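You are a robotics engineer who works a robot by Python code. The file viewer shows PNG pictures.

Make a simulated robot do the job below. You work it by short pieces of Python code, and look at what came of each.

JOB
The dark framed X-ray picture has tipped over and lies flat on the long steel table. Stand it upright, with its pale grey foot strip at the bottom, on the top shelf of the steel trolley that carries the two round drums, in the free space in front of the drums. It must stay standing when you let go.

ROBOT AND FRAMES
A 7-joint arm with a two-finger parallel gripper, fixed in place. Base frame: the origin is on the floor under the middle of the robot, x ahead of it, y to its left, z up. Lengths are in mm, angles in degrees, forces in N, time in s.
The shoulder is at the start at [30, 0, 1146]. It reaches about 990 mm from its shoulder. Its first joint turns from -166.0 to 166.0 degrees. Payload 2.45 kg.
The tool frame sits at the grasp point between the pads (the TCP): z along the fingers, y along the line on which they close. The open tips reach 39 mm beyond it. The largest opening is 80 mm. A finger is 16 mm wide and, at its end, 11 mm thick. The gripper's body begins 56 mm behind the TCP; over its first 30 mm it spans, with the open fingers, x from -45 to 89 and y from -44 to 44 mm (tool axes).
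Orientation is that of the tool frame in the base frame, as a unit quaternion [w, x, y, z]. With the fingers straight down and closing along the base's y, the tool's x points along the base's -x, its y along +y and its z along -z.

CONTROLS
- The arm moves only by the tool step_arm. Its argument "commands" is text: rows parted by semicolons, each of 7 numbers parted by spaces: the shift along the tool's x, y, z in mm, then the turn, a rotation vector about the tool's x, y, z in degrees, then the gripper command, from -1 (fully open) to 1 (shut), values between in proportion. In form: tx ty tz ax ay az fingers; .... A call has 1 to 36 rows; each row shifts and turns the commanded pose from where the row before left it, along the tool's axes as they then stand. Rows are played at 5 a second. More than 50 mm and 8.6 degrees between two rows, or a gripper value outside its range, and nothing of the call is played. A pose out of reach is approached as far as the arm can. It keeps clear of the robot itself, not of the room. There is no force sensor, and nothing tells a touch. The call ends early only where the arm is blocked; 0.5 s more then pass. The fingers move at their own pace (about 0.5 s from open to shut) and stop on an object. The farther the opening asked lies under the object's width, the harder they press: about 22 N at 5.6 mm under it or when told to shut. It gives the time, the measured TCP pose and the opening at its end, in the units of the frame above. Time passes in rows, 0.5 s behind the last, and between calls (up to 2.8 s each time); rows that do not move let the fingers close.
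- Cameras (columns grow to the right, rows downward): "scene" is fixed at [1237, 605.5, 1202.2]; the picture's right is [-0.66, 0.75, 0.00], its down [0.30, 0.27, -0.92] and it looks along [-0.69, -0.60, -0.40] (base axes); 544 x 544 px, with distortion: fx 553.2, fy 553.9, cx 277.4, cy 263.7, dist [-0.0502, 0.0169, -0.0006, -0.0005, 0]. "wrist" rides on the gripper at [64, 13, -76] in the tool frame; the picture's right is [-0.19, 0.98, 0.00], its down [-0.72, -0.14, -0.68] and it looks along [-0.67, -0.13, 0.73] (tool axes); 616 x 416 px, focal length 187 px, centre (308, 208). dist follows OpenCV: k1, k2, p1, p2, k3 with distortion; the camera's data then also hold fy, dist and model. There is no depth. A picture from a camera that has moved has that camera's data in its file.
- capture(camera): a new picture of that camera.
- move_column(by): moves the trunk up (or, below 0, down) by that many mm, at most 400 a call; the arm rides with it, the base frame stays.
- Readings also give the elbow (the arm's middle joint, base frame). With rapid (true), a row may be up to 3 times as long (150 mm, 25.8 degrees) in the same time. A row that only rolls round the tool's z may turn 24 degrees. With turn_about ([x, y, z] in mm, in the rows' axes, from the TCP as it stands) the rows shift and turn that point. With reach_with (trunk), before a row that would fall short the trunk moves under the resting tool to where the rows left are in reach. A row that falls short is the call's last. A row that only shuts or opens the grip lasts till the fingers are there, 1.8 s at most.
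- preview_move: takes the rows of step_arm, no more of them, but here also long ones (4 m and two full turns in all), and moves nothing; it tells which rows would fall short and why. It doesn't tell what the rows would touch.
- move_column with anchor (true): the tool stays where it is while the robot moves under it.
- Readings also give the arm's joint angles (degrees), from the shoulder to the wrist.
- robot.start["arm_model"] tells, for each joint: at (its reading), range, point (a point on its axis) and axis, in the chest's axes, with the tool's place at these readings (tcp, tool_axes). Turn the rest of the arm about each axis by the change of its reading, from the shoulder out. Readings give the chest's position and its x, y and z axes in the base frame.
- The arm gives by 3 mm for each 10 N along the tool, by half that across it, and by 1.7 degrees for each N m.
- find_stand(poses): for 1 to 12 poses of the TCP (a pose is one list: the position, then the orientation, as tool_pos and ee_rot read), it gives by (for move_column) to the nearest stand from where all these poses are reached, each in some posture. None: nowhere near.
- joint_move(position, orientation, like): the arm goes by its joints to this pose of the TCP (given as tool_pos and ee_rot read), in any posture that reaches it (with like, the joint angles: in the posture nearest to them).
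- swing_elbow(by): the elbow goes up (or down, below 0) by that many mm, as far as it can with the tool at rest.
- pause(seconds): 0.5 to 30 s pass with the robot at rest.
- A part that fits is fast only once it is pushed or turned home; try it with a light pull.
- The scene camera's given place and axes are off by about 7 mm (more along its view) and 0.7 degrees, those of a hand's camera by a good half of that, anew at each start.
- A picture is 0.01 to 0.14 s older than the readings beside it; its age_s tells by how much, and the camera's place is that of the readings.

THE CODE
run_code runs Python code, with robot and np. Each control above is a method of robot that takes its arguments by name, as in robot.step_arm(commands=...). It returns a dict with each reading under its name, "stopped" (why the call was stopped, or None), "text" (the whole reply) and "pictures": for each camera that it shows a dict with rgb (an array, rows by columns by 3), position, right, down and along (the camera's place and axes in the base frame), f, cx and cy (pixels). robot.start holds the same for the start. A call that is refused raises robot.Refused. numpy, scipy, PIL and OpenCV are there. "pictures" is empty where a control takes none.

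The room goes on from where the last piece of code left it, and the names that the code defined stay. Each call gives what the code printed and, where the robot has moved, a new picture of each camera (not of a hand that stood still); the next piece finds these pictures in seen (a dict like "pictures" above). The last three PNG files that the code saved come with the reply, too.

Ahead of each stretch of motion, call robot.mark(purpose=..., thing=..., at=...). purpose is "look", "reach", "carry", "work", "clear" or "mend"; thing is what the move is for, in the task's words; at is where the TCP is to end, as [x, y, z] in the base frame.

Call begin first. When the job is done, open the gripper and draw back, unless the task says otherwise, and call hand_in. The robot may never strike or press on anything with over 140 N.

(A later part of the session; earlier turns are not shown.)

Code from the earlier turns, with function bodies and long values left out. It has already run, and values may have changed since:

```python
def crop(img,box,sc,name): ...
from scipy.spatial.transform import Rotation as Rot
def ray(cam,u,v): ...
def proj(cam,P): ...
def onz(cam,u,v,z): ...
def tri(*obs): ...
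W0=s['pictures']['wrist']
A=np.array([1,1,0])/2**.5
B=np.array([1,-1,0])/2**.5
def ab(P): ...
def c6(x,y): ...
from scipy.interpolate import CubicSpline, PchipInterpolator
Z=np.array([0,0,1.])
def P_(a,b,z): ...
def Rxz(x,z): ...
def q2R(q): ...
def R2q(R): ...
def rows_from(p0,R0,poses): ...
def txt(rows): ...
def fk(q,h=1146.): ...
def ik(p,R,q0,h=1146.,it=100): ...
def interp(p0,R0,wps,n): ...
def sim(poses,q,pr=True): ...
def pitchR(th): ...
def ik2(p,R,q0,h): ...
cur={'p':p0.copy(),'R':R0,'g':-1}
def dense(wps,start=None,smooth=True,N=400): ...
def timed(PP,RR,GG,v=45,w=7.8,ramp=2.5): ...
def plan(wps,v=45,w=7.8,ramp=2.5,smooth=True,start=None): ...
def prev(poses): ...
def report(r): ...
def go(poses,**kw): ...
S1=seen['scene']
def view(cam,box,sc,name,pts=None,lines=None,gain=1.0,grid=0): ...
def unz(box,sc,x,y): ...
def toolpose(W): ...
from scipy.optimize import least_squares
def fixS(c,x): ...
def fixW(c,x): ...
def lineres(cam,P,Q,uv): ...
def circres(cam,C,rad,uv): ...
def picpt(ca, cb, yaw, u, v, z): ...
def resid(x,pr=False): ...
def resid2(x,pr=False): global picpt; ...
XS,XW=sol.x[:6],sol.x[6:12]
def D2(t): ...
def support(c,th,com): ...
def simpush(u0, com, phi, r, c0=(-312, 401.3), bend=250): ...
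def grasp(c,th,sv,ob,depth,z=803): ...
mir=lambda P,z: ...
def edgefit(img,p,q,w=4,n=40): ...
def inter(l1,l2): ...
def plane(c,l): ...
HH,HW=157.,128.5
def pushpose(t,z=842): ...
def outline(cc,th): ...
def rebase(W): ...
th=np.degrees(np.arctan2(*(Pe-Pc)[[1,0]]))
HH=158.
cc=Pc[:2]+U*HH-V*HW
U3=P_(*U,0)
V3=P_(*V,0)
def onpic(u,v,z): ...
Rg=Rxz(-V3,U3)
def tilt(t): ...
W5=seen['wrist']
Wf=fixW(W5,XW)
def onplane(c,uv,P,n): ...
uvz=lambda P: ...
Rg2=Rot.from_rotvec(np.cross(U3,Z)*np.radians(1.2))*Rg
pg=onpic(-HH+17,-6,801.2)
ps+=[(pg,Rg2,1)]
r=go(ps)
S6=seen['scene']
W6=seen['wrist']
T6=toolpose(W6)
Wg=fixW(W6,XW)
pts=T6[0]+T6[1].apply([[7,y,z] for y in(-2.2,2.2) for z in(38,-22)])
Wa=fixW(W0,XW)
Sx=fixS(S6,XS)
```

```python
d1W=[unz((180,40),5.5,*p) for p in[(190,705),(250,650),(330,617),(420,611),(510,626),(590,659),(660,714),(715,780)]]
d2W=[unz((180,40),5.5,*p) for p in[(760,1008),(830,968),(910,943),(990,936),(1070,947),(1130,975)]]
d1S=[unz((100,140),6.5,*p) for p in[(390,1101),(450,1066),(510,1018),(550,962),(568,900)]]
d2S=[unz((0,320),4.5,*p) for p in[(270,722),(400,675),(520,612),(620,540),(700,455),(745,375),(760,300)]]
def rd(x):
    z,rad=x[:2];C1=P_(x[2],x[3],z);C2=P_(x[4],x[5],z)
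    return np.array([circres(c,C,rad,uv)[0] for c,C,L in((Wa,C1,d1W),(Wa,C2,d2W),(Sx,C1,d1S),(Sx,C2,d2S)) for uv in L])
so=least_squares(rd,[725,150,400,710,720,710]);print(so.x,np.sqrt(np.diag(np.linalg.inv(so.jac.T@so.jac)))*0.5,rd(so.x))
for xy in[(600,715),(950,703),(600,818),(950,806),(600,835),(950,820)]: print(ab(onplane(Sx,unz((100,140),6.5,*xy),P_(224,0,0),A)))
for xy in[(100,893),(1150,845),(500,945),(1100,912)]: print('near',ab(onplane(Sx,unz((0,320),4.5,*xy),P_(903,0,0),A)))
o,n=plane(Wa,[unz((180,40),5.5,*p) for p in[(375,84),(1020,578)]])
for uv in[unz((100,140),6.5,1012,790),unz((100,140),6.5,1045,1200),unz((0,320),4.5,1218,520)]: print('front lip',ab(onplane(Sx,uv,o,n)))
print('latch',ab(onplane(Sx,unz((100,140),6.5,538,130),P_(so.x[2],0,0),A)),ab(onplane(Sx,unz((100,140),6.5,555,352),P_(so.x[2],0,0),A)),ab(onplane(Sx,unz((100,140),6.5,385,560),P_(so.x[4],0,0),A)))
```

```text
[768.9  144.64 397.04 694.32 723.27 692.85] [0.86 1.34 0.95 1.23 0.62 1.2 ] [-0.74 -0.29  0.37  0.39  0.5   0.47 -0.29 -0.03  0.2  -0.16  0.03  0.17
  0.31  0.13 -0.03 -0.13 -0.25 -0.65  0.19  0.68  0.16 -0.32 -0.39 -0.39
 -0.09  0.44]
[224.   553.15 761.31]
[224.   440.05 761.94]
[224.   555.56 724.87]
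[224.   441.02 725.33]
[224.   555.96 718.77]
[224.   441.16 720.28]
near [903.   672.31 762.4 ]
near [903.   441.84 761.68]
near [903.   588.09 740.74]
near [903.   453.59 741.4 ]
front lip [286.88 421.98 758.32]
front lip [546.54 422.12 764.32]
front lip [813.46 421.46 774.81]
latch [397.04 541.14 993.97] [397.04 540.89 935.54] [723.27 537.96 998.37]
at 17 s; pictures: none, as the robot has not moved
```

```python
rebase(W6);cur['g']=1
Ftool=T6[1].inv().apply(onpic(HH,0,807.3)-T6[0]);print(Ftool);Ftool[1]=0
def Rpic(th_,p_):
    u,v=D2(th_);u=P_(*u,0);v=P_(*v,0);t=np.radians(p_);return Rxz(-v,u*np.cos(t)-Z*np.sin(t))
def held(F,th_,p_): R=Rpic(th_,p_);return F-R.apply(Ftool),R,1
F0=cur['p']+cur['R'].apply(Ftool);print(ab(F0))
kp=[-1.2,10,25,45,65,88]
lift=PchipInterpolator(kp,[0,2,5,14,32,62]);da=PchipInterpolator(kp,[0,0,0,2,14,50]);db=PchipInterpolator(kp,[0,0,0,6,28,70]);dy=PchipInterpolator(kp,[0,0,0,1.5,8,22])
wps=[]
for p_ in np.linspace(2,88,30):
    t=np.radians(p_);F=F0+8*np.sin(t)*U3-8*(1-np.cos(t))*Z+P_(da(p_),db(p_),lift(p_));wps.append(held(F,th+dy(p_),p_))
ps=plan(wps,v=36,w=6.8,ramp=3,smooth=False)
q=r['joint angles']
for p,R,g in ps:
    q,e=ik(p,R,q);print(ab(p),q,round(e,3),ab(p+R.apply(Ftool)))
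wps2=[held(P_(130,470,868),82,90),held(P_(380,482,862),90,90),held(P_(505,482,825),90,90),held(P_(540,482,787),90,90)]
ps2=plan(wps2,v=42,start=ps[-1])
for p,R,g in ps2:
    q,e=ik(p,R,q);print(ab(p),q,round(e,3),ab(p+R.apply(Ftool)))
prev(ps+ps2[1::2])
```

```text
[ -2.43  -0.14 297.85]
[-117.96  348.95  807.44]
[-344.39  155.75  807.1 ] [134.59  81.72   0.03  86.62  41.02  98.92 -82.12] 0.0 [-117.79  349.07  807.63]
[-344.57  157.22  824.94] [133.85  77.67  -0.58  90.21  41.05  96.3  -82.49] 0.0 [-117.54  349.3   808.18]
[-341.68  159.63  854.55] [132.55  70.85  -1.67  96.38  41.4   91.82 -82.7 ] 0.0 [-116.96  349.78  809.1 ]
[-335.39  164.85  889.34] [130.57  62.74  -2.89 103.29  41.93  86.64 -82.36] 0.0 [-116.25  350.37  810.09]
[-326.22  172.49  923.03] [128.08  54.67  -4.04 109.66  42.49  81.63 -81.28] 0.0 [-115.6   350.91  811.1 ]
[-314.17  182.33  955.21] [125.1   46.66  -5.09 115.49  42.97  76.78 -79.32] 0.0 [-114.92  351.67  812.57]
[-298.77  194.22  985.19] [121.64  38.74  -5.95 120.92  43.43  71.97 -76.38] 0.0 [-113.85  353.71  814.63]
[-280.87  207.99 1012.9 ] [117.63  30.96  -6.57 125.75  43.6   67.22 -72.11] 0.0 [-112.52  356.55  817.18]
[-261.02  223.47 1038.27] [113.02  23.4   -6.82 129.82  43.17  62.51 -66.17] 0.0 [-110.91  359.97  820.2 ]
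[-238.75  240.13 1060.73] [108.03  16.25  -6.5  133.28  42.22  57.81 -58.36] 0.0 [-108.18  365.14  823.99]
[-215.11  258.26 1080.5 ] [102.73   9.78  -5.38 135.83  40.3   53.28 -48.31] 0.0 [-104.47  371.68  828.27]
[-191.1   278.12 1098.02] [ 97.31   4.38  -3.24 137.13  36.77  49.25 -35.72] 0.0 [-100.21  378.73  832.8 ]
[-167.07  299.6  1113.5 ] [ 92.2    0.47   0.03 137.05  31.38  46.23 -20.82] 0.0 [-95.42 385.89 837.56]
[-142.93  322.4  1126.76] [ 87.8   -1.67   4.27 135.71  24.63  44.67  -4.48] 0.0 [-89.42 393.57 842.52]
[-119.22  346.66 1138.07] [ 84.13  -1.98   8.99 133.08  17.16  44.87  12.29] 0.0 [-82.4  401.79 847.68]
[ -96.35  372.37 1147.74] [ 80.86  -0.56  13.53 129.23   9.68  46.89  28.43] 0.0 [-74.6  410.4  853.12]
[ -78.25  394.95 1154.63] [ 78.06   1.82  16.65 125.13   3.92  49.88  40.76] 0.0 [-67.63 417.87 857.84]
[ -67.98  409.07 1158.2 ] [ 76.2    3.71  18.03 122.3    0.83  52.17  47.51] 0.0 [-63.3  422.55 860.68]
[ -64.58  413.75 1159.39] [ 75.53   4.38  18.39 121.32  -0.12  53.01  49.62] 0.0 [-61.81 424.06 861.72]
[ -56.85  416.8  1159.84] [ 74.75   4.56  18.88 121.04  -0.35  53.15  51.84] 0.0 [-54.35 426.75 862.16]
[ -33.73  425.77 1161.13] [ 72.39   5.26  20.3  120.06  -1.12  53.64  58.54] 0.0 [-32.06 434.55 863.4 ]
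[   3.08  439.25 1162.9 ] [ 68.59   6.73  22.37 118.12  -2.48  54.57  69.21] 0.0 [  3.48 445.99 865.11]
[  42.34  451.86 1164.38] [ 64.41   8.66  24.2  115.71  -4.    55.71  80.25] 0.0 [ 41.57 456.37 866.55]
[  82.32  462.01 1165.38] [ 60.05  10.79  25.67 113.08  -5.48  56.93  90.8 ] 0.0 [ 80.63 464.4  867.53]
[ 123.01  468.72 1165.84] [ 55.56  12.95  26.82 110.46  -6.84  58.08 100.55] 0.0 [120.7  469.37 867.98]
[ 164.12  472.31 1165.76] [ 51.02  15.13  27.74 107.84  -8.13  59.12 109.29] 0.0 [161.49 471.85 867.91]
[ 205.27  475.35 1165.35] [ 46.44  17.61  28.43 104.78  -9.51  60.21 116.99] 0.0 [202.53 474.4  867.5 ]
[ 246.45  477.91 1164.62] [ 41.84  20.37  28.88 101.25 -10.97  61.42 123.74] 0.0 [243.72 476.9  866.77]
[ 287.66  479.92 1163.57] [ 37.23  23.39  29.1   97.24 -12.47  62.8  129.59] 0.0 [285.01 479.14 865.72]
[ 328.88  481.3  1162.19] [ 32.64  26.64  29.14  92.71 -13.97  64.4  134.61] 0.0 [326.33 480.89 864.34]
[ 370.1   481.96 1160.45] [ 28.09  30.13  29.03  87.63 -15.42  66.28 138.84] 0.0 [367.65 481.89 862.6 ]
[ 411.15  482.   1156.57] [ 23.58  33.95  28.77  82.05 -16.82  68.28 142.36] 0.0 [408.73 482.09 858.72]
[ 451.2   482.   1146.77] [ 19.21  38.26  28.33  76.24 -18.23  69.96 145.23] 0.0 [448.79 482.09 848.92]
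[ 489.68  482.   1131.93] [ 15.06  42.96  27.74  70.13 -19.54  71.44 147.46] 0.0 [487.25 482.02 834.08]
[ 522.29  482.   1110.78] [ 11.57  47.62  27.08  64.68 -20.68  72.18 149.04] 0.0 [519.86 481.99 812.93]
[ 537.74  482.   1091.55] [  9.94  50.37  26.63  62.4  -21.31  71.68 149.78] 0.0 [535.3 482.  793.7]
[ 542.43  482.   1084.85] [  9.45  51.27  26.48  61.69 -21.51  71.47 150.  ] 0.0 [540. 482. 787.]
28 would fall short: row 13 (row 13: the arm would meet the robot's body; short by 7.0 mm and 1.0 degrees; another posture of the arm reaches the last pose; with reach_with the robot looks for a place from which the rows are in reach)
at 17 s; pictures: scene, wrist
```

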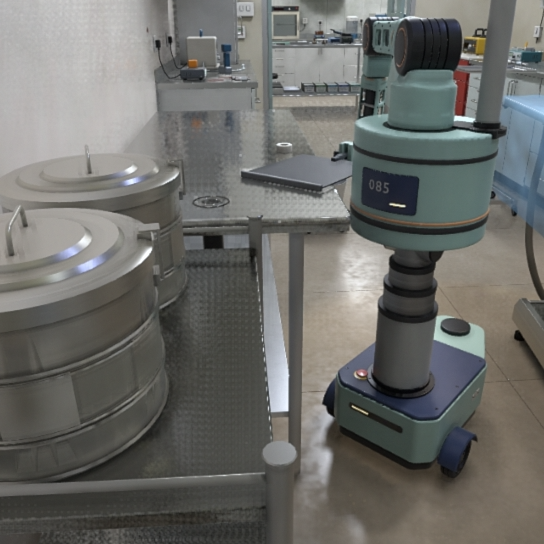

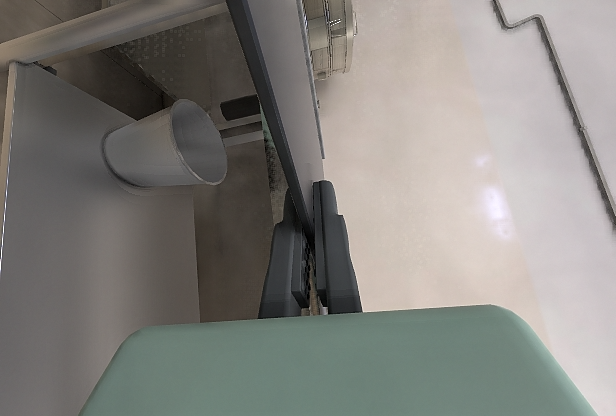

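```python
lift=PchipInterpolator(kp,[0,3,9,20,36,60]);da=PchipInterpolator(kp,[0,0,0,-3,0,30]);db=PchipInterpolator(kp,[0,0,8,50,110,140]);dy=PchipInterpolator(kp,[0,0,0,2,8,22])
wps=[]
for p_ in np.linspace(2,90,30):
    t=np.radians(p_);F=F0+8*np.sin(t)*U3-8*(1-np.cos(t))*Z+P_(da(p_),db(p_),lift(p_));wps.append(held(F,th+dy(p_),p_))
ps=plan(wps,v=40,w=6.8,ramp=3,smooth=False)
q=r['joint angles']
for p,R,g in ps:
    q,e=ik(p,R,q);print(ab(p),q,round(e,3),ab(p+R.apply(Ftool)))
wps2=[held(P_(130,484,868),82,90),held(P_(380,482,862),90,90),held(P_(505,482,825),90,90),held(P_(540,482,787),90,90)]
ps2=plan(wps2,v=42,start=ps[-1])
prev(ps+ps2[1::2]+[held(P_(540,482,760),90,90)])
```

```text
[-344.39  155.74  807.06] [134.59  81.74   0.03  86.6   41.02  98.94 -82.12] 0.0 [-117.79  349.07  807.69]
[-344.59  157.2   824.88] [133.87  77.71  -0.56  90.17  41.05  96.35 -82.49] 0.0 [-117.54  349.29  808.45]
[-341.76  159.57  854.85] [132.58  70.86  -1.65  96.35  41.39  91.93 -82.68] 0.0 [-116.98  349.77  809.92]
[-335.57  166.06  890.47] [130.52  62.67  -2.8  103.27  42.01  86.78 -82.23] 0.0 [-116.26  351.71  811.99]
[-326.5   177.77  925.41] [127.75  54.47  -3.74 109.6   42.86  81.76 -80.81] 0.0 [-115.59  356.43  814.42]
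[-314.82  193.78  958.67] [124.3   46.38  -4.46 115.2   43.8   76.87 -78.28] 0.0 [-115.23  363.57  817.04]
[-301.4   214.88  988.32] [120.25  38.88  -4.79 119.81  44.97  72.11 -74.48] 0.0 [-115.81  375.67  819.72]
[-286.37  238.92 1014.82] [115.64  31.95  -4.81 123.43  45.92  67.44 -69.35] 0.0 [-116.48  390.15  822.5 ]
[-269.49  264.27 1038.89] [110.52  25.56  -4.55 126.11  46.16  62.79 -62.76] 0.0 [-116.48  404.84  825.47]
[-251.3   291.21 1060.1 ] [105.    20.05  -3.92 127.74  45.55  58.21 -54.6 ] 0.0 [-115.84  420.86  828.67]
[-232.24  319.43 1078.75] [ 99.17  15.59  -2.97 128.28  43.75  53.78 -44.7 ] 0.0 [-114.84  437.98  832.  ]
[-211.95  347.68 1096.  ] [ 93.02  12.07  -1.86 127.79  39.96  49.77 -32.59] 0.0 [-113.56  453.76  835.63]
[-189.71  374.91 1112.46] [ 86.49   9.49  -0.72 126.34  33.5   46.69 -17.75] 0.0 [-111.81  465.99  839.77]
[-165.07  401.2  1126.92] [ 79.84   8.16   0.47 124.01  25.03  45.28  -0.86] 0.0 [-107.77  475.5   844.22]
[-139.08  427.47 1138.85] [ 73.39   8.36   1.63 120.62  15.95  46.09  16.53] 0.0 [-101.16  483.57  848.78]
[-112.7   454.17 1148.77] [ 67.26  10.09   2.57 115.96   7.61  49.4   32.95] 0.0 [-92.71 489.85 853.73]
[ -91.36  476.47 1155.48] [ 62.54  12.6    3.02 111.13   2.15  53.83  44.81] 0.0 [-84.63 493.32 858.17]
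[ -79.6   489.31 1158.64] [ 59.99  14.45   3.09 107.94  -0.27  56.98  50.8 ] 0.0 [-79.65 494.37 860.83]
[ -75.76  493.54 1159.66] [ 59.16  15.11   3.07 106.84  -0.96  58.09  52.64] 0.0 [-77.94 494.63 861.8 ]
29 every row is in reach
at 17 s; pictures: scene, wrist
```

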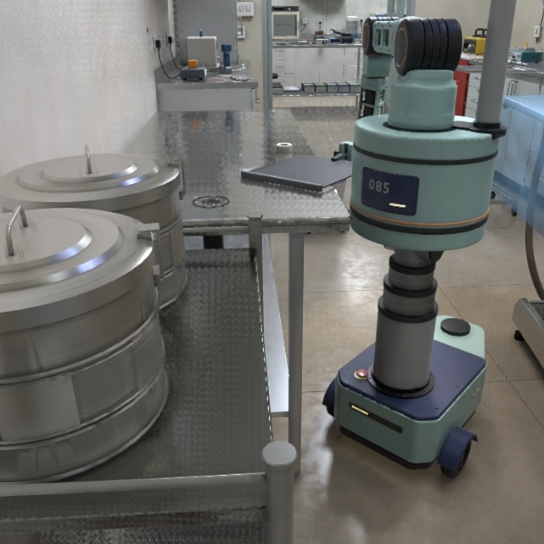

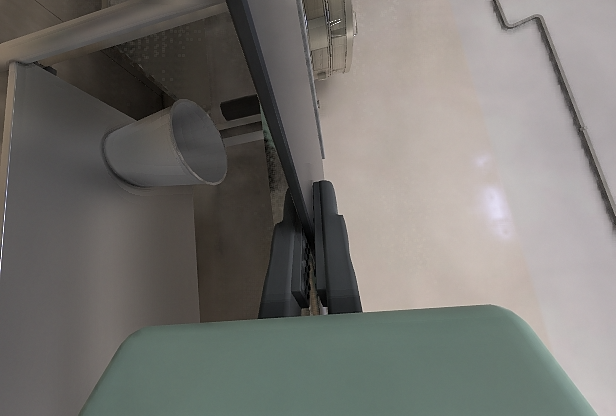

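```python
robot.mark(purpose='carry',thing='X-ray picture, upright to the trolley top shelf',at=[float(v) for v in held(P_(540,482,762),90,90)[0]])
r=go(ps)
```

```text
stopped None t 21.4 ab [ -71.63  489.11 1161.1 ] err [ 4.13 -4.43  1.44] rot err [-0.29  0.21  0.35] grip 0.2 q [59.3, 14.2, 3.7, 107.9, -1.5, 57.8, 53.1] chest [0.4, -0.6, 1145.5]
at 21 s; pictures: scene, wrist
```

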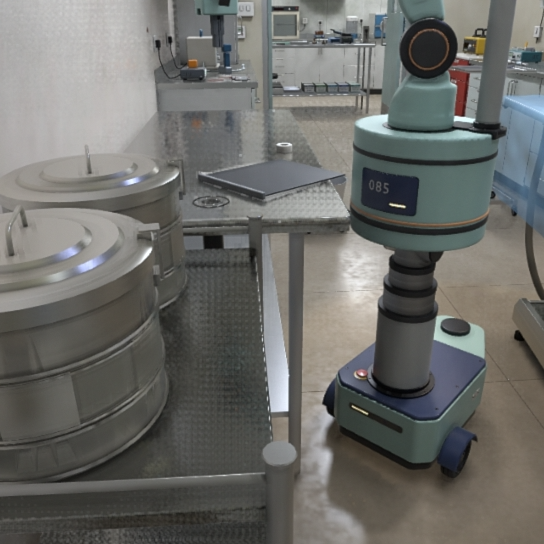

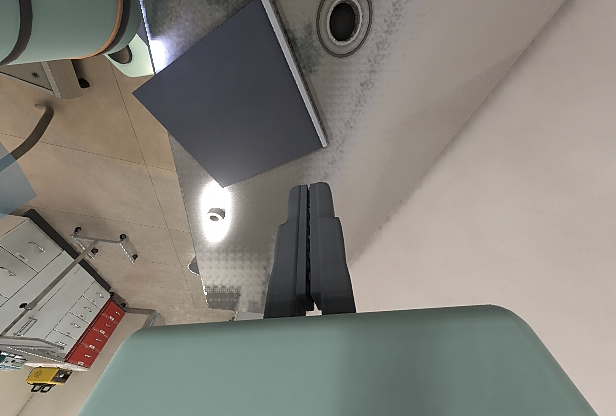

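```python
S7=seen['scene'];W7=seen['wrist'];T7=toolpose(W7);print(ab(T7[0]),ab(cur['p']),np.degrees((T7[1]*cur['R'].inv()).as_rotvec()));print(r['text'])
Wh=fixW(W7,XW);Sx=fixS(S7,XS)
view(Wh,(110,0,390,240),5,'a.png',gain=1.3)
view(Sx,(185,130,365,220),8,'b.png',gain=1.3)
im=W7['rgb']
l_top=edgefit(im,(136,98),(218,183),w=3);l_f=edgefit(im,(138,89),(250,3),w=3);l_w=edgefit(im,(232,184),(315,151),w=3);l_foot=edgefit(im,(271,3),(327,142),w=2.5)
C={'top-front':(inter(l_top,l_f),803),'top-wall':(inter(l_top,l_w),803),'foot-wall':(inter(l_foot,l_w),813),'foot-front':(inter(l_foot,l_f),813)}
for k,(uv,z) in C.items(): print(k,uv,ab(onz(Wh,*uv,z)))
print('tape',ab(onz(Wh,216,214.5,825)))
```

```text
[ -72.45  488.05 1161.25] [ -75.76  493.54 1159.66] [-0.46  0.34  0.29]
t: 21.4
tool_pos: [295.2, -396.5, 1161.1]
ee_rot: [0.001, 0.809, 0.588, -0.003]
grip_width: 0.2
joint angles: [59.3, 14.2, 3.7, 107.9, -1.5, 57.8, 53.1]
elbow: [104.1, -117.8, 1531.0]
joints allow a turn about the tool's z of: [130.0, -280.0]
trunk travel left (down, up): [-175.0, 365.0]
chest position: [0.4, -0.6, 1145.5]
chest axes: [[1.0, 0.0, -0.0003], [0.0, 1.0, -0.0001], [0.0003, 0.0001, 1.0]]
top-front [130.99  92.53] [-188.33  150.89  803.  ]
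top-wall [222.68 188.23] [-385.84  321.07  803.  ]
foot-wall [327.72 146.31] [-181.49  563.6   813.  ]
foot-front [264.51  -9.35] [ 17.87 392.59 813.  ]
tape [-477.22  306.42  825.  ]
at 21 s; pictures: a.png, b.png
```

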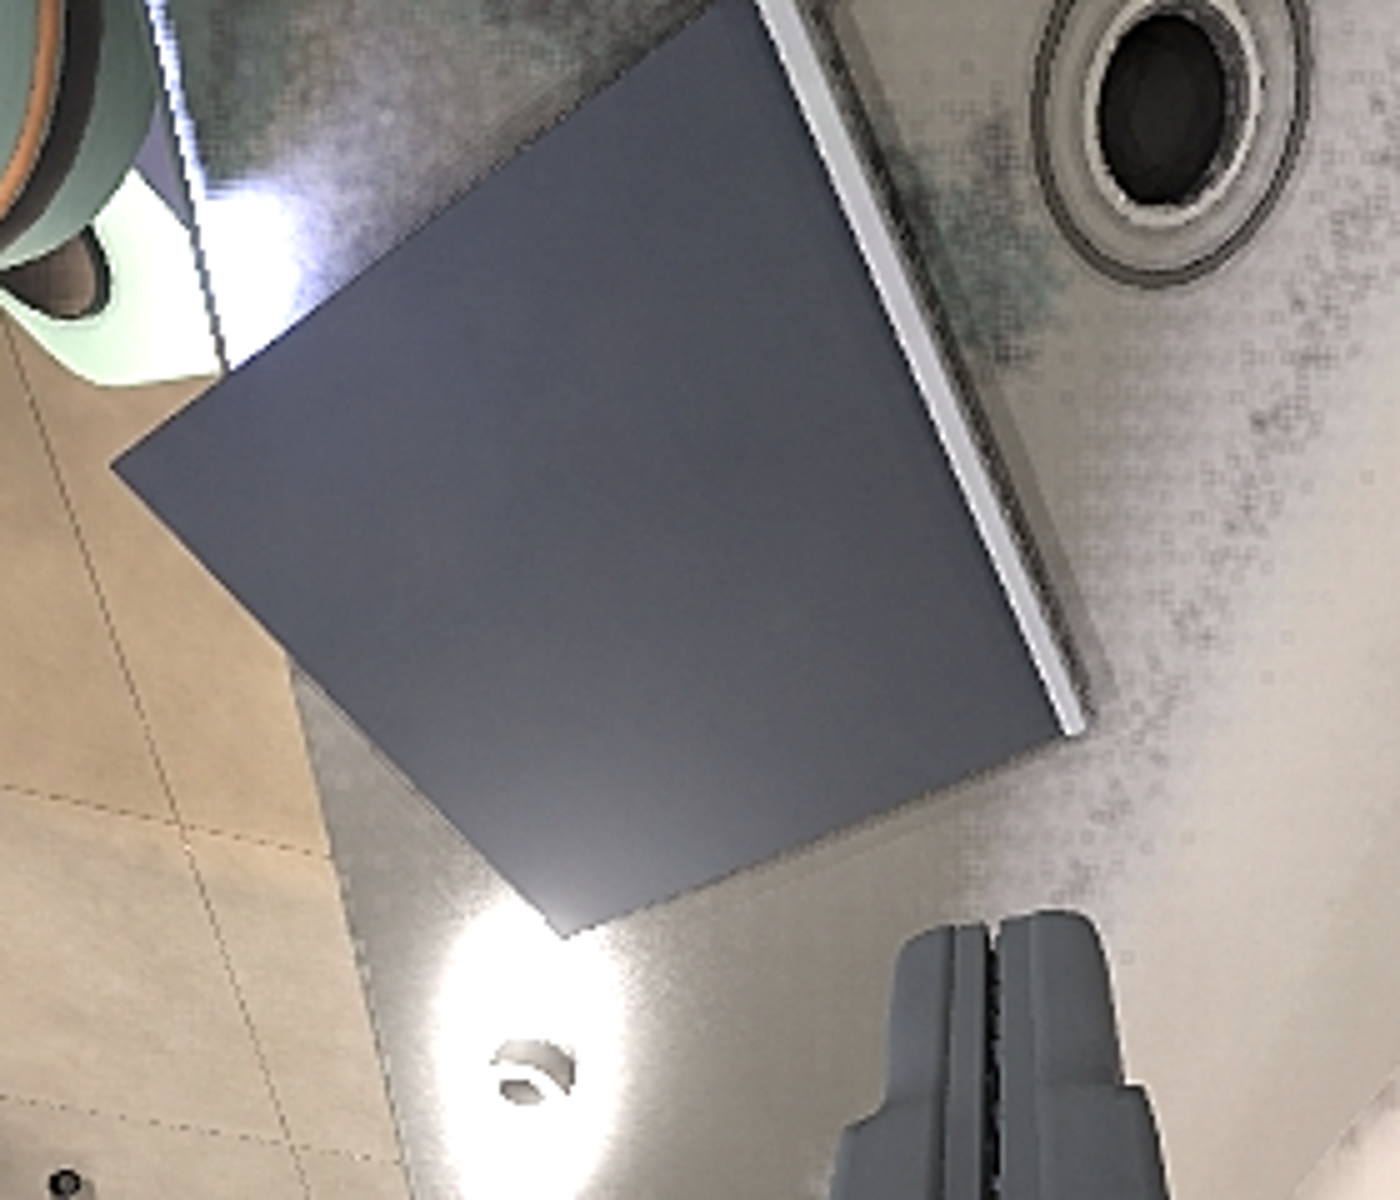

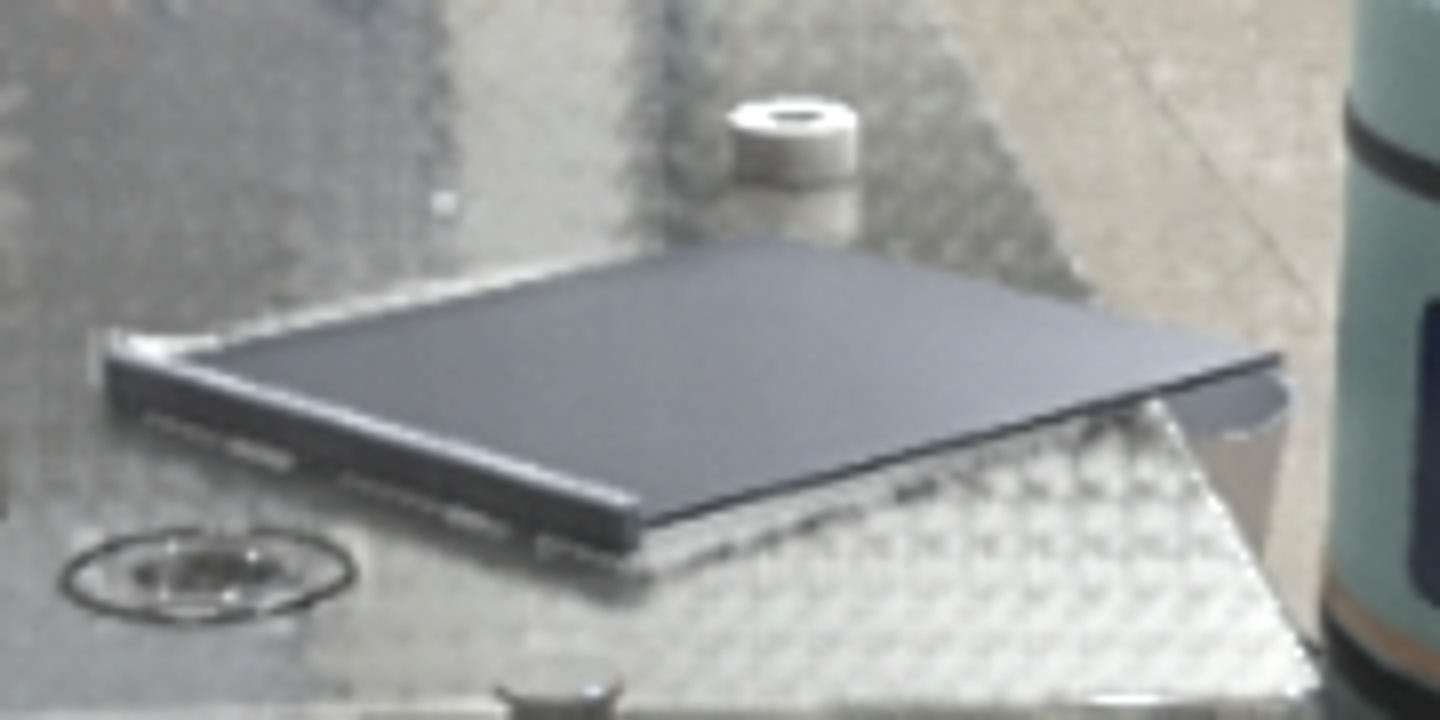

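```python
def intool(c,T,uv,ax,val):
    e=np.eye(3)[ax];P=onplane(c,uv,T[0]+T[1].apply(e*val),T[1].apply(e));return T[1].inv().apply(P-T[0])
print('closed tip',intool(Wg,T6,unz((240,130),6,440,316),0,7),'base',intool(Wg,T6,unz((240,130),6,464,958),0,7),intool(Wg,T6,unz((240,130),6,360,966),0,7))
print('tape diff',np.abs(S7['rgb'][140:152,274:294].astype(int)-S1['rgb'][140:152,274:294]).mean())
Cs={k:ab(onz(Wh,*uv,z))[:2] for k,(uv,z) in C.items()}
for k,xy,z in[('top-front',(1282,355),803),('foot-wall',(105,355),813),('foot-front',(638,510),813)]:
    uv=unz((185,130),8,*xy);print(k,ab(onz(Sx,*uv,z)),ab(tri((Sx,*uv),(Wh,*C[k][0]))[0]))
cc=sum(Cs.values())/4;dU=Cs['foot-wall']-Cs['top-wall']+Cs['foot-front']-Cs['top-front'];th=np.degrees(np.arctan2(dU[1],dU[0]));print(cc,th,np.linalg.norm(dU)/2,np.linalg.norm(Cs['top-wall']-Cs['top-front']))
HH,HW=158.5,130.;U,V=D2(th);U3=P_(*U,0);V3=P_(*V,0)
rebase(W7)
Rd=Rpic(th,90);L=(cc[1]-249)/U[1];print(L,cc-U*L)
zp=822
ps_a=plan([(onpic(HH+32,0,900),Rd,1),(onpic(HH+24,0,zp+3),Rd,1)],v=42)
ps_b=plan([(onpic(HH+14,0,zp),Rd,1),(onpic(HH+11-L,0,zp),Rd,1)],v=18,ramp=3,smooth=False,start=ps_a[-1])
c2=cc-U*L;on2=lambda u,v,z:P_(*c2,z)+U3*u+V3*v
ps_c=plan([(on2(HH+14,0,865),Rd,1),(on2(-60,0,885),Rpic(th,55),0.5),(on2(-HH-50,0,850),Rpic(th,15),0.2),(on2(-HH-50,0,801),Rpic(th,-1.2),0.2)],start=ps_b[-1])
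piv=[(on2(HH-279*np.cos(np.radians(p_)),0,803+279*np.sin(np.radians(p_))),Rpic(th,p_),1) for p_ in np.linspace(0,90,10)]
allp=ps_a[2::4]+[ps_a[-1],ps_b[-1]]+ps_c[1::2]+piv+[(piv[-1][0]+Z*60+B*30,Rd,1),(P_(130,484,1146),Rpic(82,90),1),(P_(380,484,1146),Rpic(90,90),1),(P_(540,484,1040),Rpic(90,90),1)]
q=sim(allp,r['joint angles']);prev(allp)
```

```text
closed tip [ 7.    2.48 14.07] base [  7.     2.84 -44.56] [  7.    -2.71 -44.52]
tape diff 2.415277777777778
top-front [-195.74  154.35  803.  ] [-186.6   155.03  806.3 ]
foot-wall [-190.93  563.94  813.  ] [-180.34  563.04  815.8 ]
foot-front [  4.57 389.84 813.  ] [ 17.62 391.81 816.73]
[-184.45  357.04] 49.70817735390341 317.4237299833598 260.71592725841236
141.64201027192527 [-276.04  249.  ]
1 [ -65.74  496.47 1092.44] [ 58.78  20.05   4.34 111.39  -2.5   48.5   50.95] 0.0 [ -18.22  192.62 1513.84]
2 [-61.28 502.3  933.7 ] [ 58.37  36.91   4.54 114.65  -5.78  28.65  45.76] 0.0 [ -39.7   289.26 1446.99]
3 [-66.43 496.24 825.  ] [ 57.76  50.26   2.83 112.94  -7.52  16.98  45.95] 0.0 [ -51.68  350.15 1375.27]
4 [-66.43 496.24 825.  ] [ 57.76  50.26   2.83 112.94  -7.52  16.98  45.95] 0.0 [ -51.68  350.15 1375.27]
5 [-166.43  378.29  822.  ] [ 74.46  47.1    1.98 126.74 -13.39   6.35  34.91] 0.0 [-137.28  303.69 1393.48]
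6 [-164.57  380.48  855.6 ] [ 75.12  42.09   3.25 127.98 -13.05  10.29  34.85] 0.0 [-128.32  282.52 1420.85]
7 [-209.59  327.38  879.08] [103.35  39.32  18.44 133.2  -16.25   8.34  21.79] 0.0 [-216.03  181.58 1436.32]
8 [-263.85  263.38  883.51] [137.42  45.91  36.01 132.48 -20.65  14.11   5.65] 0.0 [-293.37   30.84 1405.46]
9 [-314.29  203.88  885.  ] [162.92  58.77  48.3  124.94 -20.92  29.99 -10.49] 0.0 [-311.36 -121.82 1334.03]
10 [-357.93  152.42  880.05] [164.    61.03  37.65 112.96   5.82  47.07 -43.6 ] 0.0 [-314.37 -137.35 1315.28]
11 [-398.59  104.46  865.51] [164.    68.84  30.63  97.63  13.67  67.87 -54.55] 0.0 [-330.37 -150.81 1260.85]
12 [-410.88   89.96  843.07] [164.    79.04  29.06  85.97  17.12  83.05 -57.31] 0.0 [-342.35 -158.51 1189.36]
13 [-410.88   89.96  806.29] [163.52  89.6   29.42  76.07  18.44  93.08 -57.7 ] 0.0 [-344.86 -155.73 1114.53]
14 [-353.97  157.09  803.  ] [162.04  88.66  31.08  88.96  20.23  80.56 -60.15] 0.0 [-350.14 -145.6  1121.82]
15 [-351.23  160.32  851.45] [162.49  77.27  31.93  99.42  20.56  71.34 -58.69] 0.0 [-346.19 -146.57 1202.84]
16 [-343.09  169.92  898.42] [162.03  65.93  33.48 108.72  21.41  62.89 -56.35] 0.0 [-330.82 -134.06 1281.51]
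17 [-329.8  185.6  942.5] [160.55  54.58  35.56 116.79  22.71  55.36 -52.97] 0.0 [-304.02 -108.94 1355.05]
18 [-311.76  206.88  982.34] [157.73  43.25  37.85 123.44  24.19  48.97 -48.21] 0.0 [-265.73  -72.9  1420.28]
19 [-289.52  233.11 1016.73] [152.94  32.16  39.75 128.39  25.17  43.94 -41.39] 0.0 [-216.74  -29.49 1473.45]
20 [-263.76  263.49 1044.62] [145.14  22.11  40.25 131.31  23.97  40.34 -31.12] 0.0 [-161.36   14.2  1510.71]
21 [-235.25  297.11 1065.17] [133.53  14.74  38.71 131.96  17.71  38.15 -15.15] 0.0 [-111.47   48.97 1530.7 ]
22 [-204.87  332.94 1077.76] [119.15  11.74  36.04 130.27   4.72  38.38   7.25] 0.0 [ -82.29   74.31 1536.92]
23 [-173.54  369.9  1082.  ] [104.51  13.37  33.69 126.4  -10.87  42.93  31.17] 0.0 [ -76.41  103.58 1533.32]
24 [-173.54  399.9  1142.  ] [104.19  11.05  35.54 117.99  -8.01  53.26  30.36] 0.0 [ -61.25   96.58 1538.24]
25 [ 130.  484. 1146.] [ 66.76  19.26  42.22 109.12 -15.27  57.33 109.2 ] 0.0 [ -14.3   180.63 1519.6 ]
26 [ 380.  484. 1146.] [ 34.26  34.69  40.37  87.1  -23.61  66.97 145.4 ] 0.0 [  93.64  267.27 1462.73]
27 [ 540.  484. 1040.] [ 14.33  55.79  35.71  64.41 -31.19  68.74 155.06] 0.0 [ 221.07  313.19 1347.87]
27 every row is in reach
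at 21 s; pictures: scene, wrist
```

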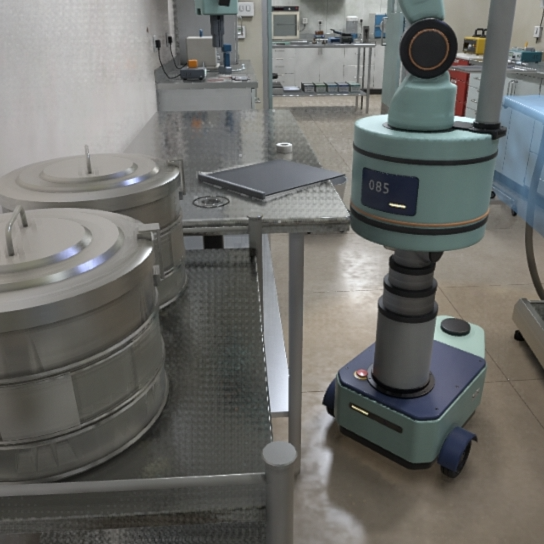

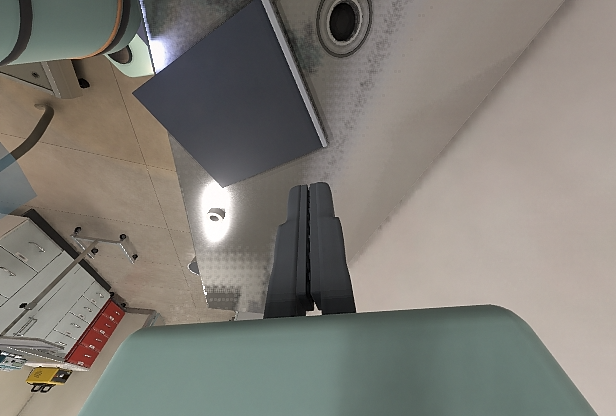

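```python
Rd=Rpic(th,81);zp=820.5
ps_a=plan([(onpic(HH+33,0,890),Rd,1),(onpic(HH+24,0,zp+3),Rd,1)],v=42)
ps_b=plan([(onpic(HH+16,0,zp),Rd,1),(onpic(HH+10.3-L,0,zp),Rd,1)],v=18,ramp=3,smooth=False,start=ps_a[-1])
prev(ps_a+ps_b)
robot.mark(purpose='mend',thing='X-ray picture: slide it back so its top edge overhangs the table',at=[float(v) for v in ps_b[-1][0]])
r=go(ps_a+ps_b)
```

```text
23 every row is in reach
stopped None t 26.4 ab [-165.32  381.41  818.5 ] err [ 1.56  3.66 -2.  ] rot err [-0.07 -0.33  0.23] grip 0.2 q [88.0, 48.4, 12.3, 128.2, -5.4, 1.8, 20.0] chest [0.3, -0.8, 1145.5]
at 26 s; pictures: scene, wrist
```

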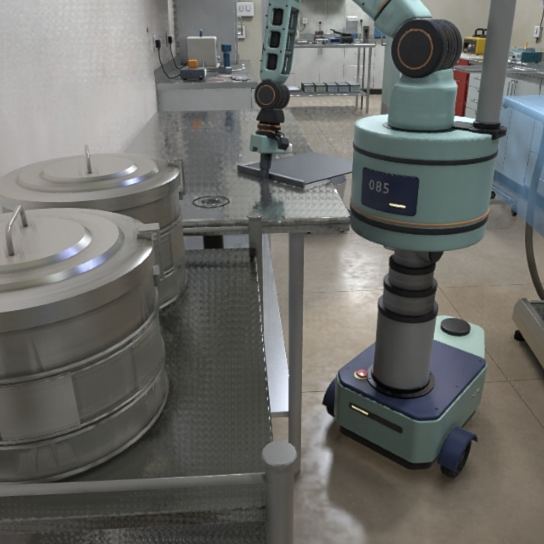

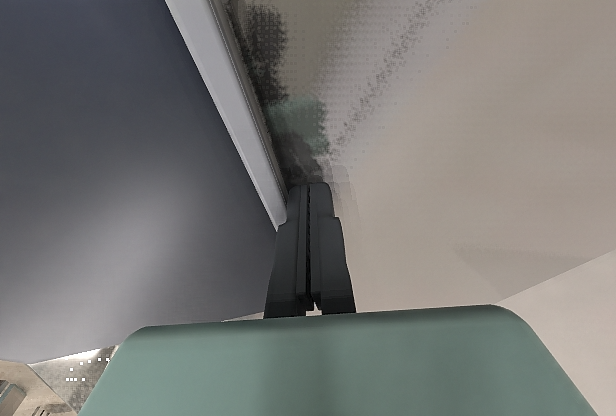

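```python
S8=seen['scene'];W8=seen['wrist'];T8=toolpose(W8);print(ab(T8[0]),ab(cur['p']),np.degrees((T8[1]*cur['R'].inv()).as_rotvec()));print(r['text'])
Wi=fixW(W8,XW);Sx=fixS(S8,XS);im=W8['rgb']
view(Wi,(140,0,380,250),5,'a.png',gain=1.4)
lf=edgefit(im,(167,3),(272,222),w=3);lw=edgefit(im,(30,361),(105,347),w=3)
a1,a2=[ab(onz(Wi,*uv,815)) for uv in lf];print(a1,a2,np.degrees(np.arctan2(*(a2-a1)[[1,0]]))-90)
print([ab(onz(Wi,*uv,804)) for uv in lw],ab(onz(Wi,265,313,809)))
c2m=c2+U*4
view(Sx,(225,130,375,205),9,'b.png',lines=outline(c2m,th),gain=1.3)
view(Wi,(0,0,616,416),2,'c.png',lines=outline(c2m,th),gain=1.3)
```

```text
[-163.24  379.91  819.02] [-166.88  377.75  820.5 ] [-0.03 -0.2   0.13]
t: 26.4
tool_pos: [152.8, -386.6, 818.5]
ee_rot: [0.06, 0.732, 0.677, 0.055]
grip_width: 0.2
joint angles: [88.0, 48.4, 12.3, 128.2, -5.4, 1.8, 20.0]
elbow: [48.1, -328.6, 1388.5]
joints allow a turn about the tool's z of: [230.0, -260.0]
trunk travel left (down, up): [-175.0, 365.0]
chest position: [0.3, -0.8, 1145.5]
chest axes: [[1.0, 0.0, -0.0002], [0.0, 1.0, 0.0001], [0.0002, -0.0001, 1.0]]
[-118.88  311.68  815.  ] [-182.13  366.22  815.  ] 49.2280752185452
[array([-468.06,  216.63,  804.  ]), array([-421.8 ,  277.98,  804.  ])] [-309.76  410.92  809.  ]
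at 26 s; pictures: a.png, b.png, c.png
```

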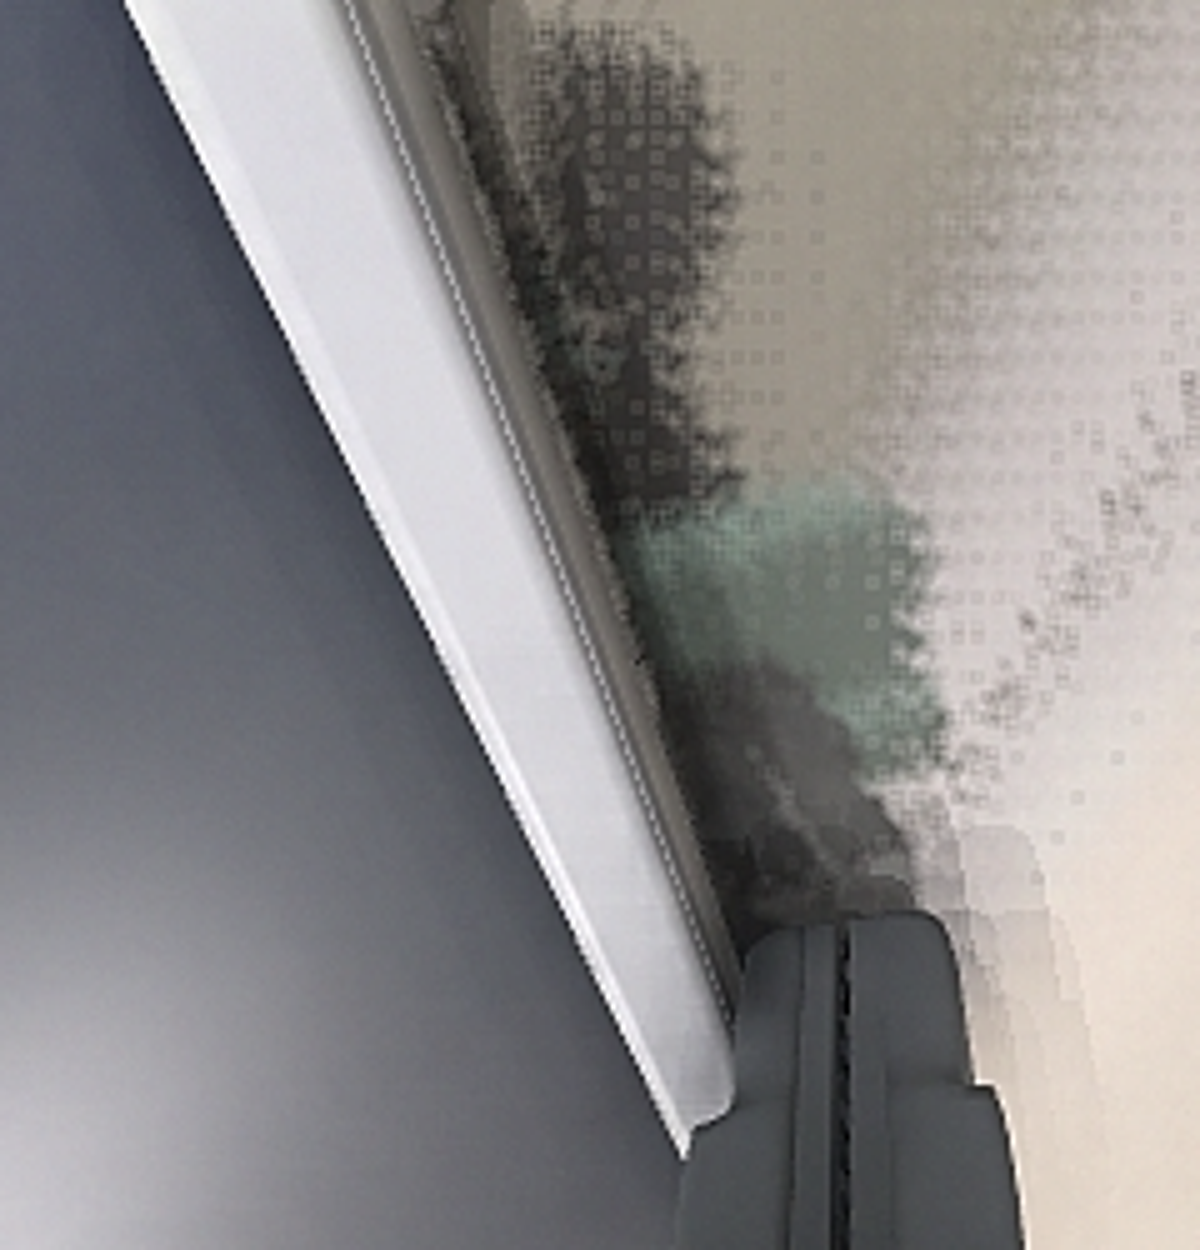

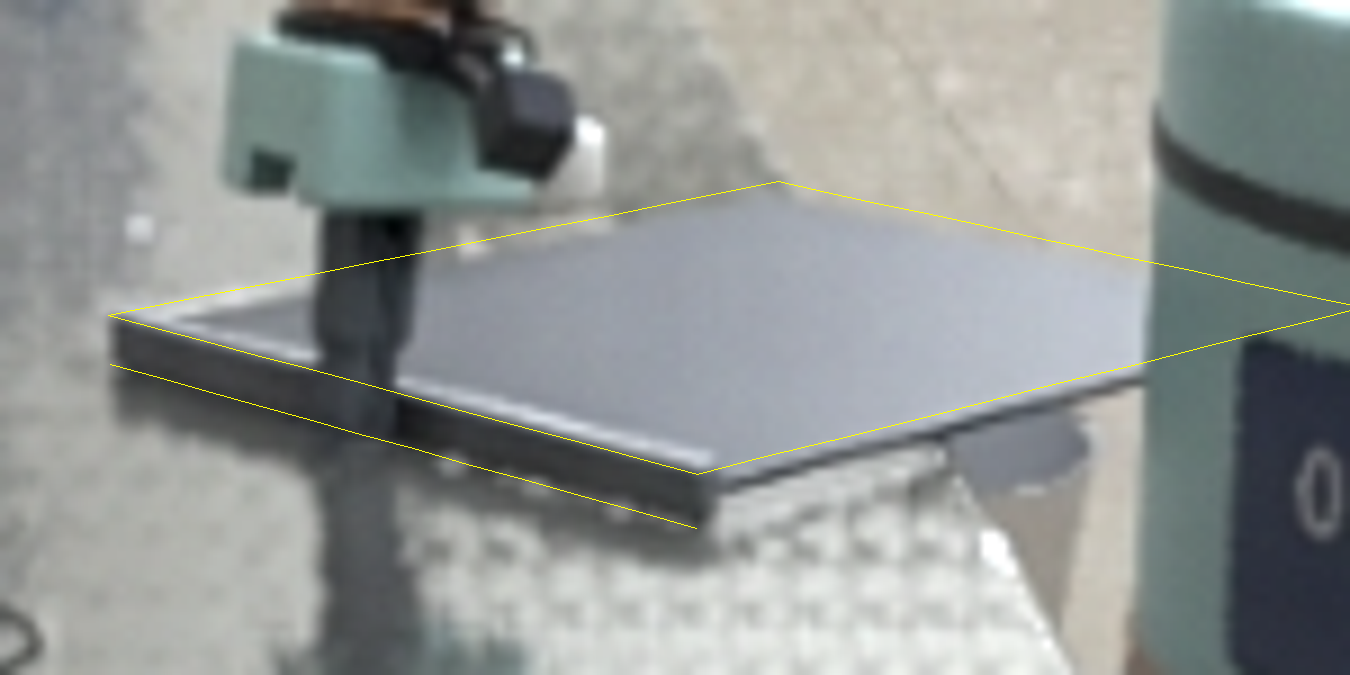

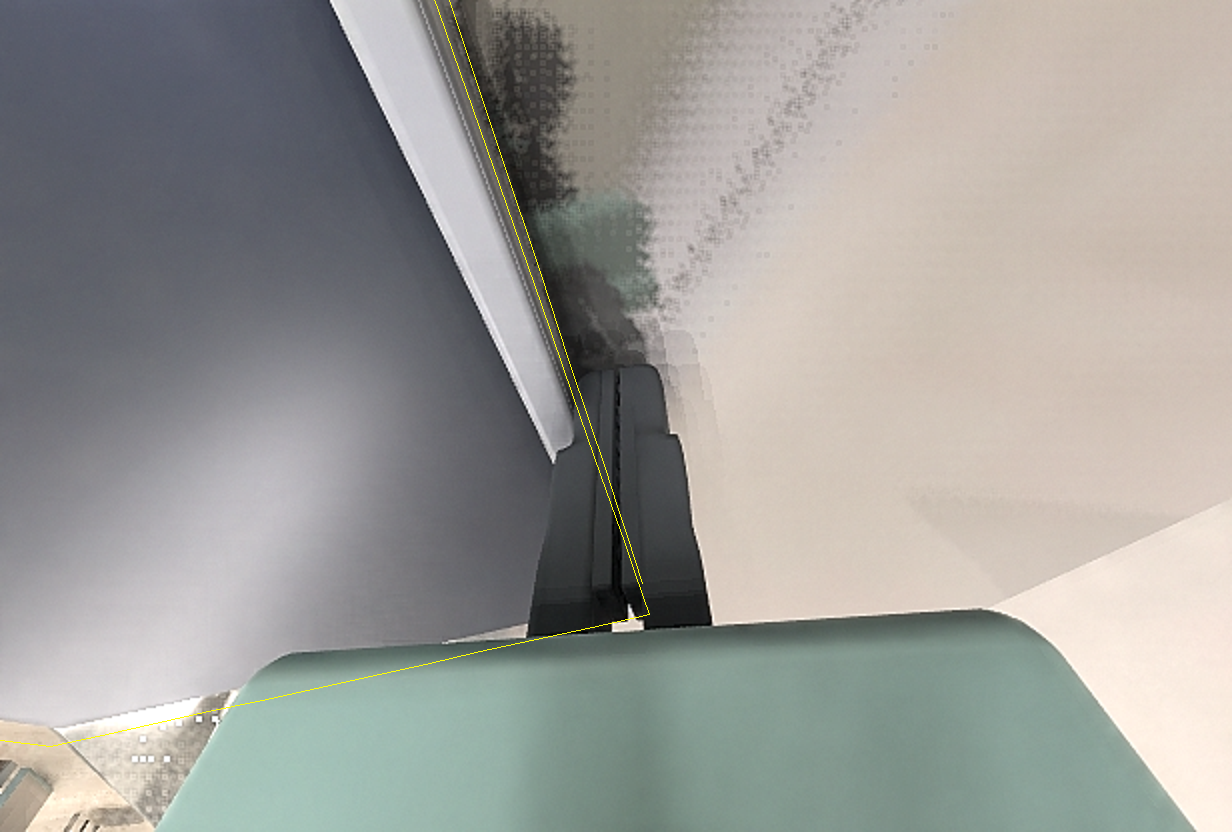

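```python
cc=c2+U*3-V*4;th=49.4;U,V=D2(th);U3=P_(*U,0);V3=P_(*V,0);print(cc)
rebase(W8)
ppre=onpic(-HH-42,0,801)
wps=[(onpic(HH+12,2,868),Rpic(th,88),0.9),(onpic(40,8,900),Rpic(th,86),0.6),(onpic(-130,6,890),Rpic(th,55),0.375),(onpic(-HH-44,0,845),Rpic(th,18),0.375),(ppre,Rpic(th,-1.2),0.375)]
ps1=plan(wps,v=42)
q=r['joint angles']
for p,R,g in ps1:
    q,e=ik(p,R,q);tp=[p+R.apply([0,y,22]) for y in(-24,24)]
    print(ab(p),q,round(e,3),[uvz(t).round() for t in tp],round(g,2))
RR=272.
def pivpose(p_,dz=0):
    t=np.radians(p_);return onpic(HH-RR*np.cos(t)+8.2*np.sin(t),0,799+RR*np.sin(t)+8.2*np.cos(t)+dz),Rpic(th,p_),1
piv=[pivpose(p_) for p_ in np.linspace(0,90,10)]
prev(ps1+piv+[(piv[-1][0]+Z*60+B*30,Rpic(th,90),1),(P_(130,484,1140),Rpic(82,90),1),(P_(380,484,1140),Rpic(90,90),1),(P_(540,484,1034),Rpic(90,90),1)])
```

```text
[-271.05  248.7 ]
[-162.65  379.9   827.32] [ 86.02  46.95  11.06 128.64  -4.79   2.67  20.75] 0.0 [array([150.,   3., 802.]), array([197.,   3., 809.])] 0.99
[-161.74  379.74  852.11] [ 80.92  42.62   7.41 129.24  -3.63   6.81  22.54] 0.0 [array([149.,   2., 828.]), array([196.,   2., 832.])] 0.94
[-172.01  368.36  881.34] [ 74.04  37.84   0.36 129.87  -4.12  12.58  24.61] 0.0 [array([131.,   3., 860.]), array([179.,   3., 859.])] 0.82
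[-199.43  339.69  892.27] [ 79.88  35.67   0.74 131.81  -5.8   12.83  20.73] 0.0 [array([ 91.,   5., 871.]), array([139.,   5., 870.])] 0.74
[-227.46  310.05  898.06] [ 89.88  34.44   4.18 133.21  -6.87  12.38  14.65] 0.0 [array([ 51.,   7., 876.]), array([ 99.,   7., 876.])] 0.67
[-255.2   279.65  899.98] [104.38  34.58  11.15 133.68  -7.23  12.41   6.31] 0.0 [array([ 12.,   8., 876.]), array([ 60.,   8., 880.])] 0.59
[-282.24  248.55  899.12] [121.54  36.74  20.26 132.74  -7.19  14.27  -3.44] 0.0 [array([-27.,   8., 873.]), array([ 20.,   8., 882.])] 0.54
[-308.87  217.14  897.3 ] [137.43  40.71  28.37 130.08  -7.09  18.8  -12.97] 0.0 [array([-65.,   8., 869.]), array([-19.,   8., 883.])] 0.49
[-334.53  186.2   894.6 ] [150.55  46.17  34.53 125.64  -6.64  25.97 -21.8 ] 0.0 [array([-102.,    8.,  865.]), array([-58.,   8., 884.])] 0.45
[-354.44  161.4   891.39] [159.3   51.91  38.29 120.45  -5.65  34.07 -28.64] 0.0 [array([-129.,    6.,  860.]), array([-89.,   7., 885.])] 0.4
[-367.63  143.95  887.4 ] [164.    56.88  39.45 115.36  -2.73  41.83 -35.06] 0.0 [array([-147.,    5.,  855.]), array([-110.,    5.,  886.])] 0.38
[-379.9   127.19  880.79] [164.    59.93  35.48 109.72   5.01  50.05 -44.79] 0.0 [array([-163.,    4.,  848.]), array([-131.,    4.,  883.])] 0.38
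[-390.8   112.01  871.62] [164.    64.02  32.43 103.67   9.65  58.67 -50.83] 0.0 [array([-178.,    2.,  839.]), array([-150.,    2.,  879.])] 0.38
[-398.86  100.62  860.43] [164.    68.82  30.38  97.64  12.62  66.97 -54.51] 0.0 [array([-187.,    1.,  829.]), array([-165.,    1.,  872.])] 0.38
[-402.68   95.17  848.02] [164.    74.02  29.37  92.12  14.73  74.44 -56.59] 0.0 [array([-190.,    0.,  818.]), array([-173.,    0.,  863.])] 0.38
[-402.8    94.99  833.81] [164.    79.61  29.23  87.06  16.27  81.09 -57.6 ] 0.0 [array([-186.,    0.,  806.]), array([-176.,    0.,  853.])] 0.38
[-402.42   95.43  816.82] [163.97  85.55  29.56  81.7   17.26  87.39 -57.9 ] 0.0 [array([-182.,    0.,  791.]), array([-178.,    0.,  839.])] 0.38
[-401.82   96.14  805.02] [163.77  89.45  29.82  78.05  17.9   91.44 -57.91] 0.0 [array([-179.,    0.,  781.]), array([-179.,    0.,  829.])] 0.38
[-401.53   96.47  801.  ] [163.68  90.76  29.92  76.8   18.13  92.79 -57.89] 0.0 [array([-178.,   -0.,  777.]), array([-179.,   -0.,  825.])] 0.38
33 every row is in reach
at 26 s; pictures: scene, wrist
```

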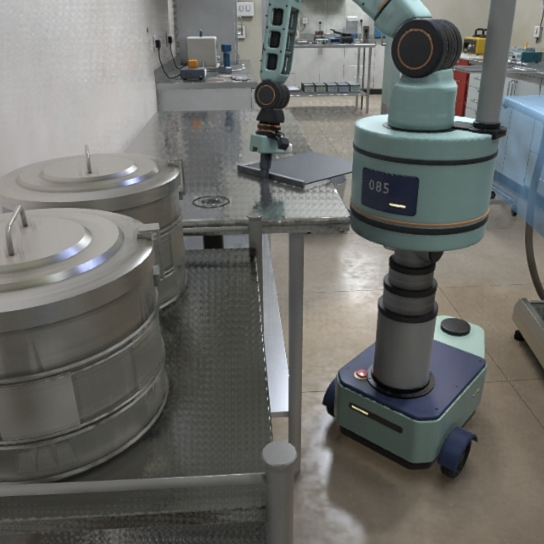

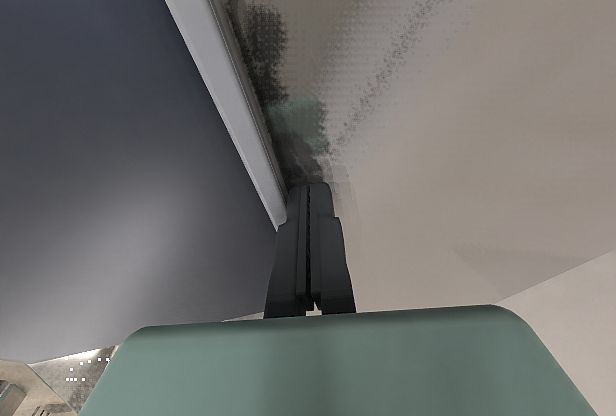

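```python
ps1=[(p,R,1 if i<3 else 0.375) for i,(p,R,g) in enumerate(ps1)]
robot.mark(purpose='mend',thing='X-ray picture: grip its overhanging top edge anew, deeper',at=[float(v) for v in onpic(-HH+45,0,801.4)])
r=go(ps1)
```

```text
stopped None t 30.7 ab [-403.55   96.52  799.5 ] err [-2.01  0.05 -1.5 ] rot err [ 0.04 -0.18 -0.3 ] grip 25.0 q [153.6, 87.1, 14.8, 76.0, 31.4, 98.1, -68.5] chest [-0.2, 0.5, 1146.6]
at 31 s; pictures: scene, wrist
```

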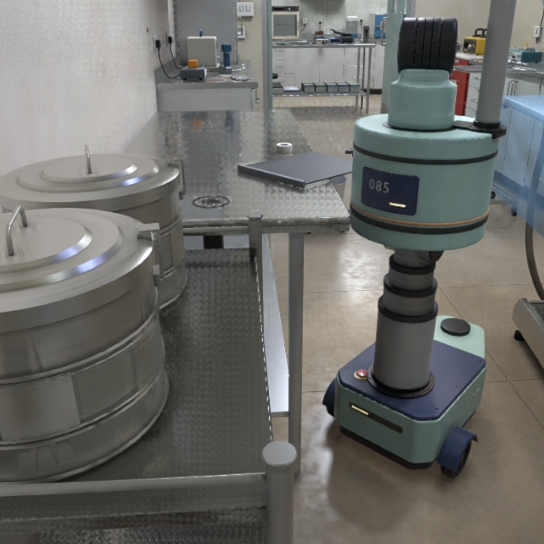

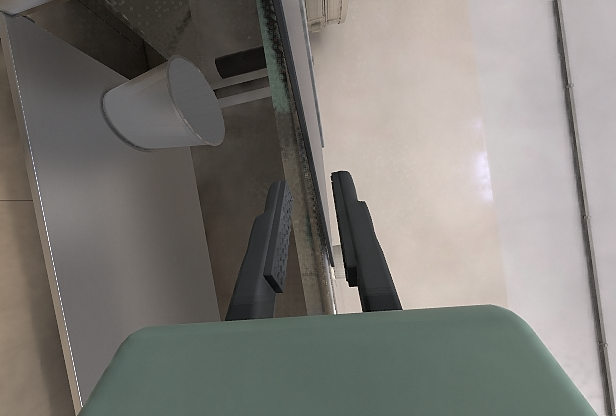

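```python
S9=seen['scene'];W9=seen['wrist'];T9=toolpose(W9);print(ab(T9[0]),uvz(T9[0]),np.degrees((T9[1]*cur['R'].inv()).as_rotvec()),ab(cur['p']))
Wj=fixW(W9,XW)
L=[[onpic(-HH,HW,z),onpic(-HH,-HW,z)] for z in(798.5,802.5)]+[[onpic(-HH,HW,802.5),onpic(HH-12,HW,809),onpic(HH-12,HW,815),onpic(HH-12,-HW,815)]]
view(Wj,(230,0,410,320),4,'a.png',lines=L,gain=1.6)
view(Wj,(260,140,390,300),8,'b.png',gain=1.6)
view(Wj,(240,0,370,160),8,'c.png',gain=1.6)
```

```text
[-403.61   94.23  798.73] [-203.55    0.12  798.73] [ 0.16 -0.02 -0.4 ] [-401.53   96.47  801.  ]
at 31 s; pictures: a.png, b.png, c.png
```

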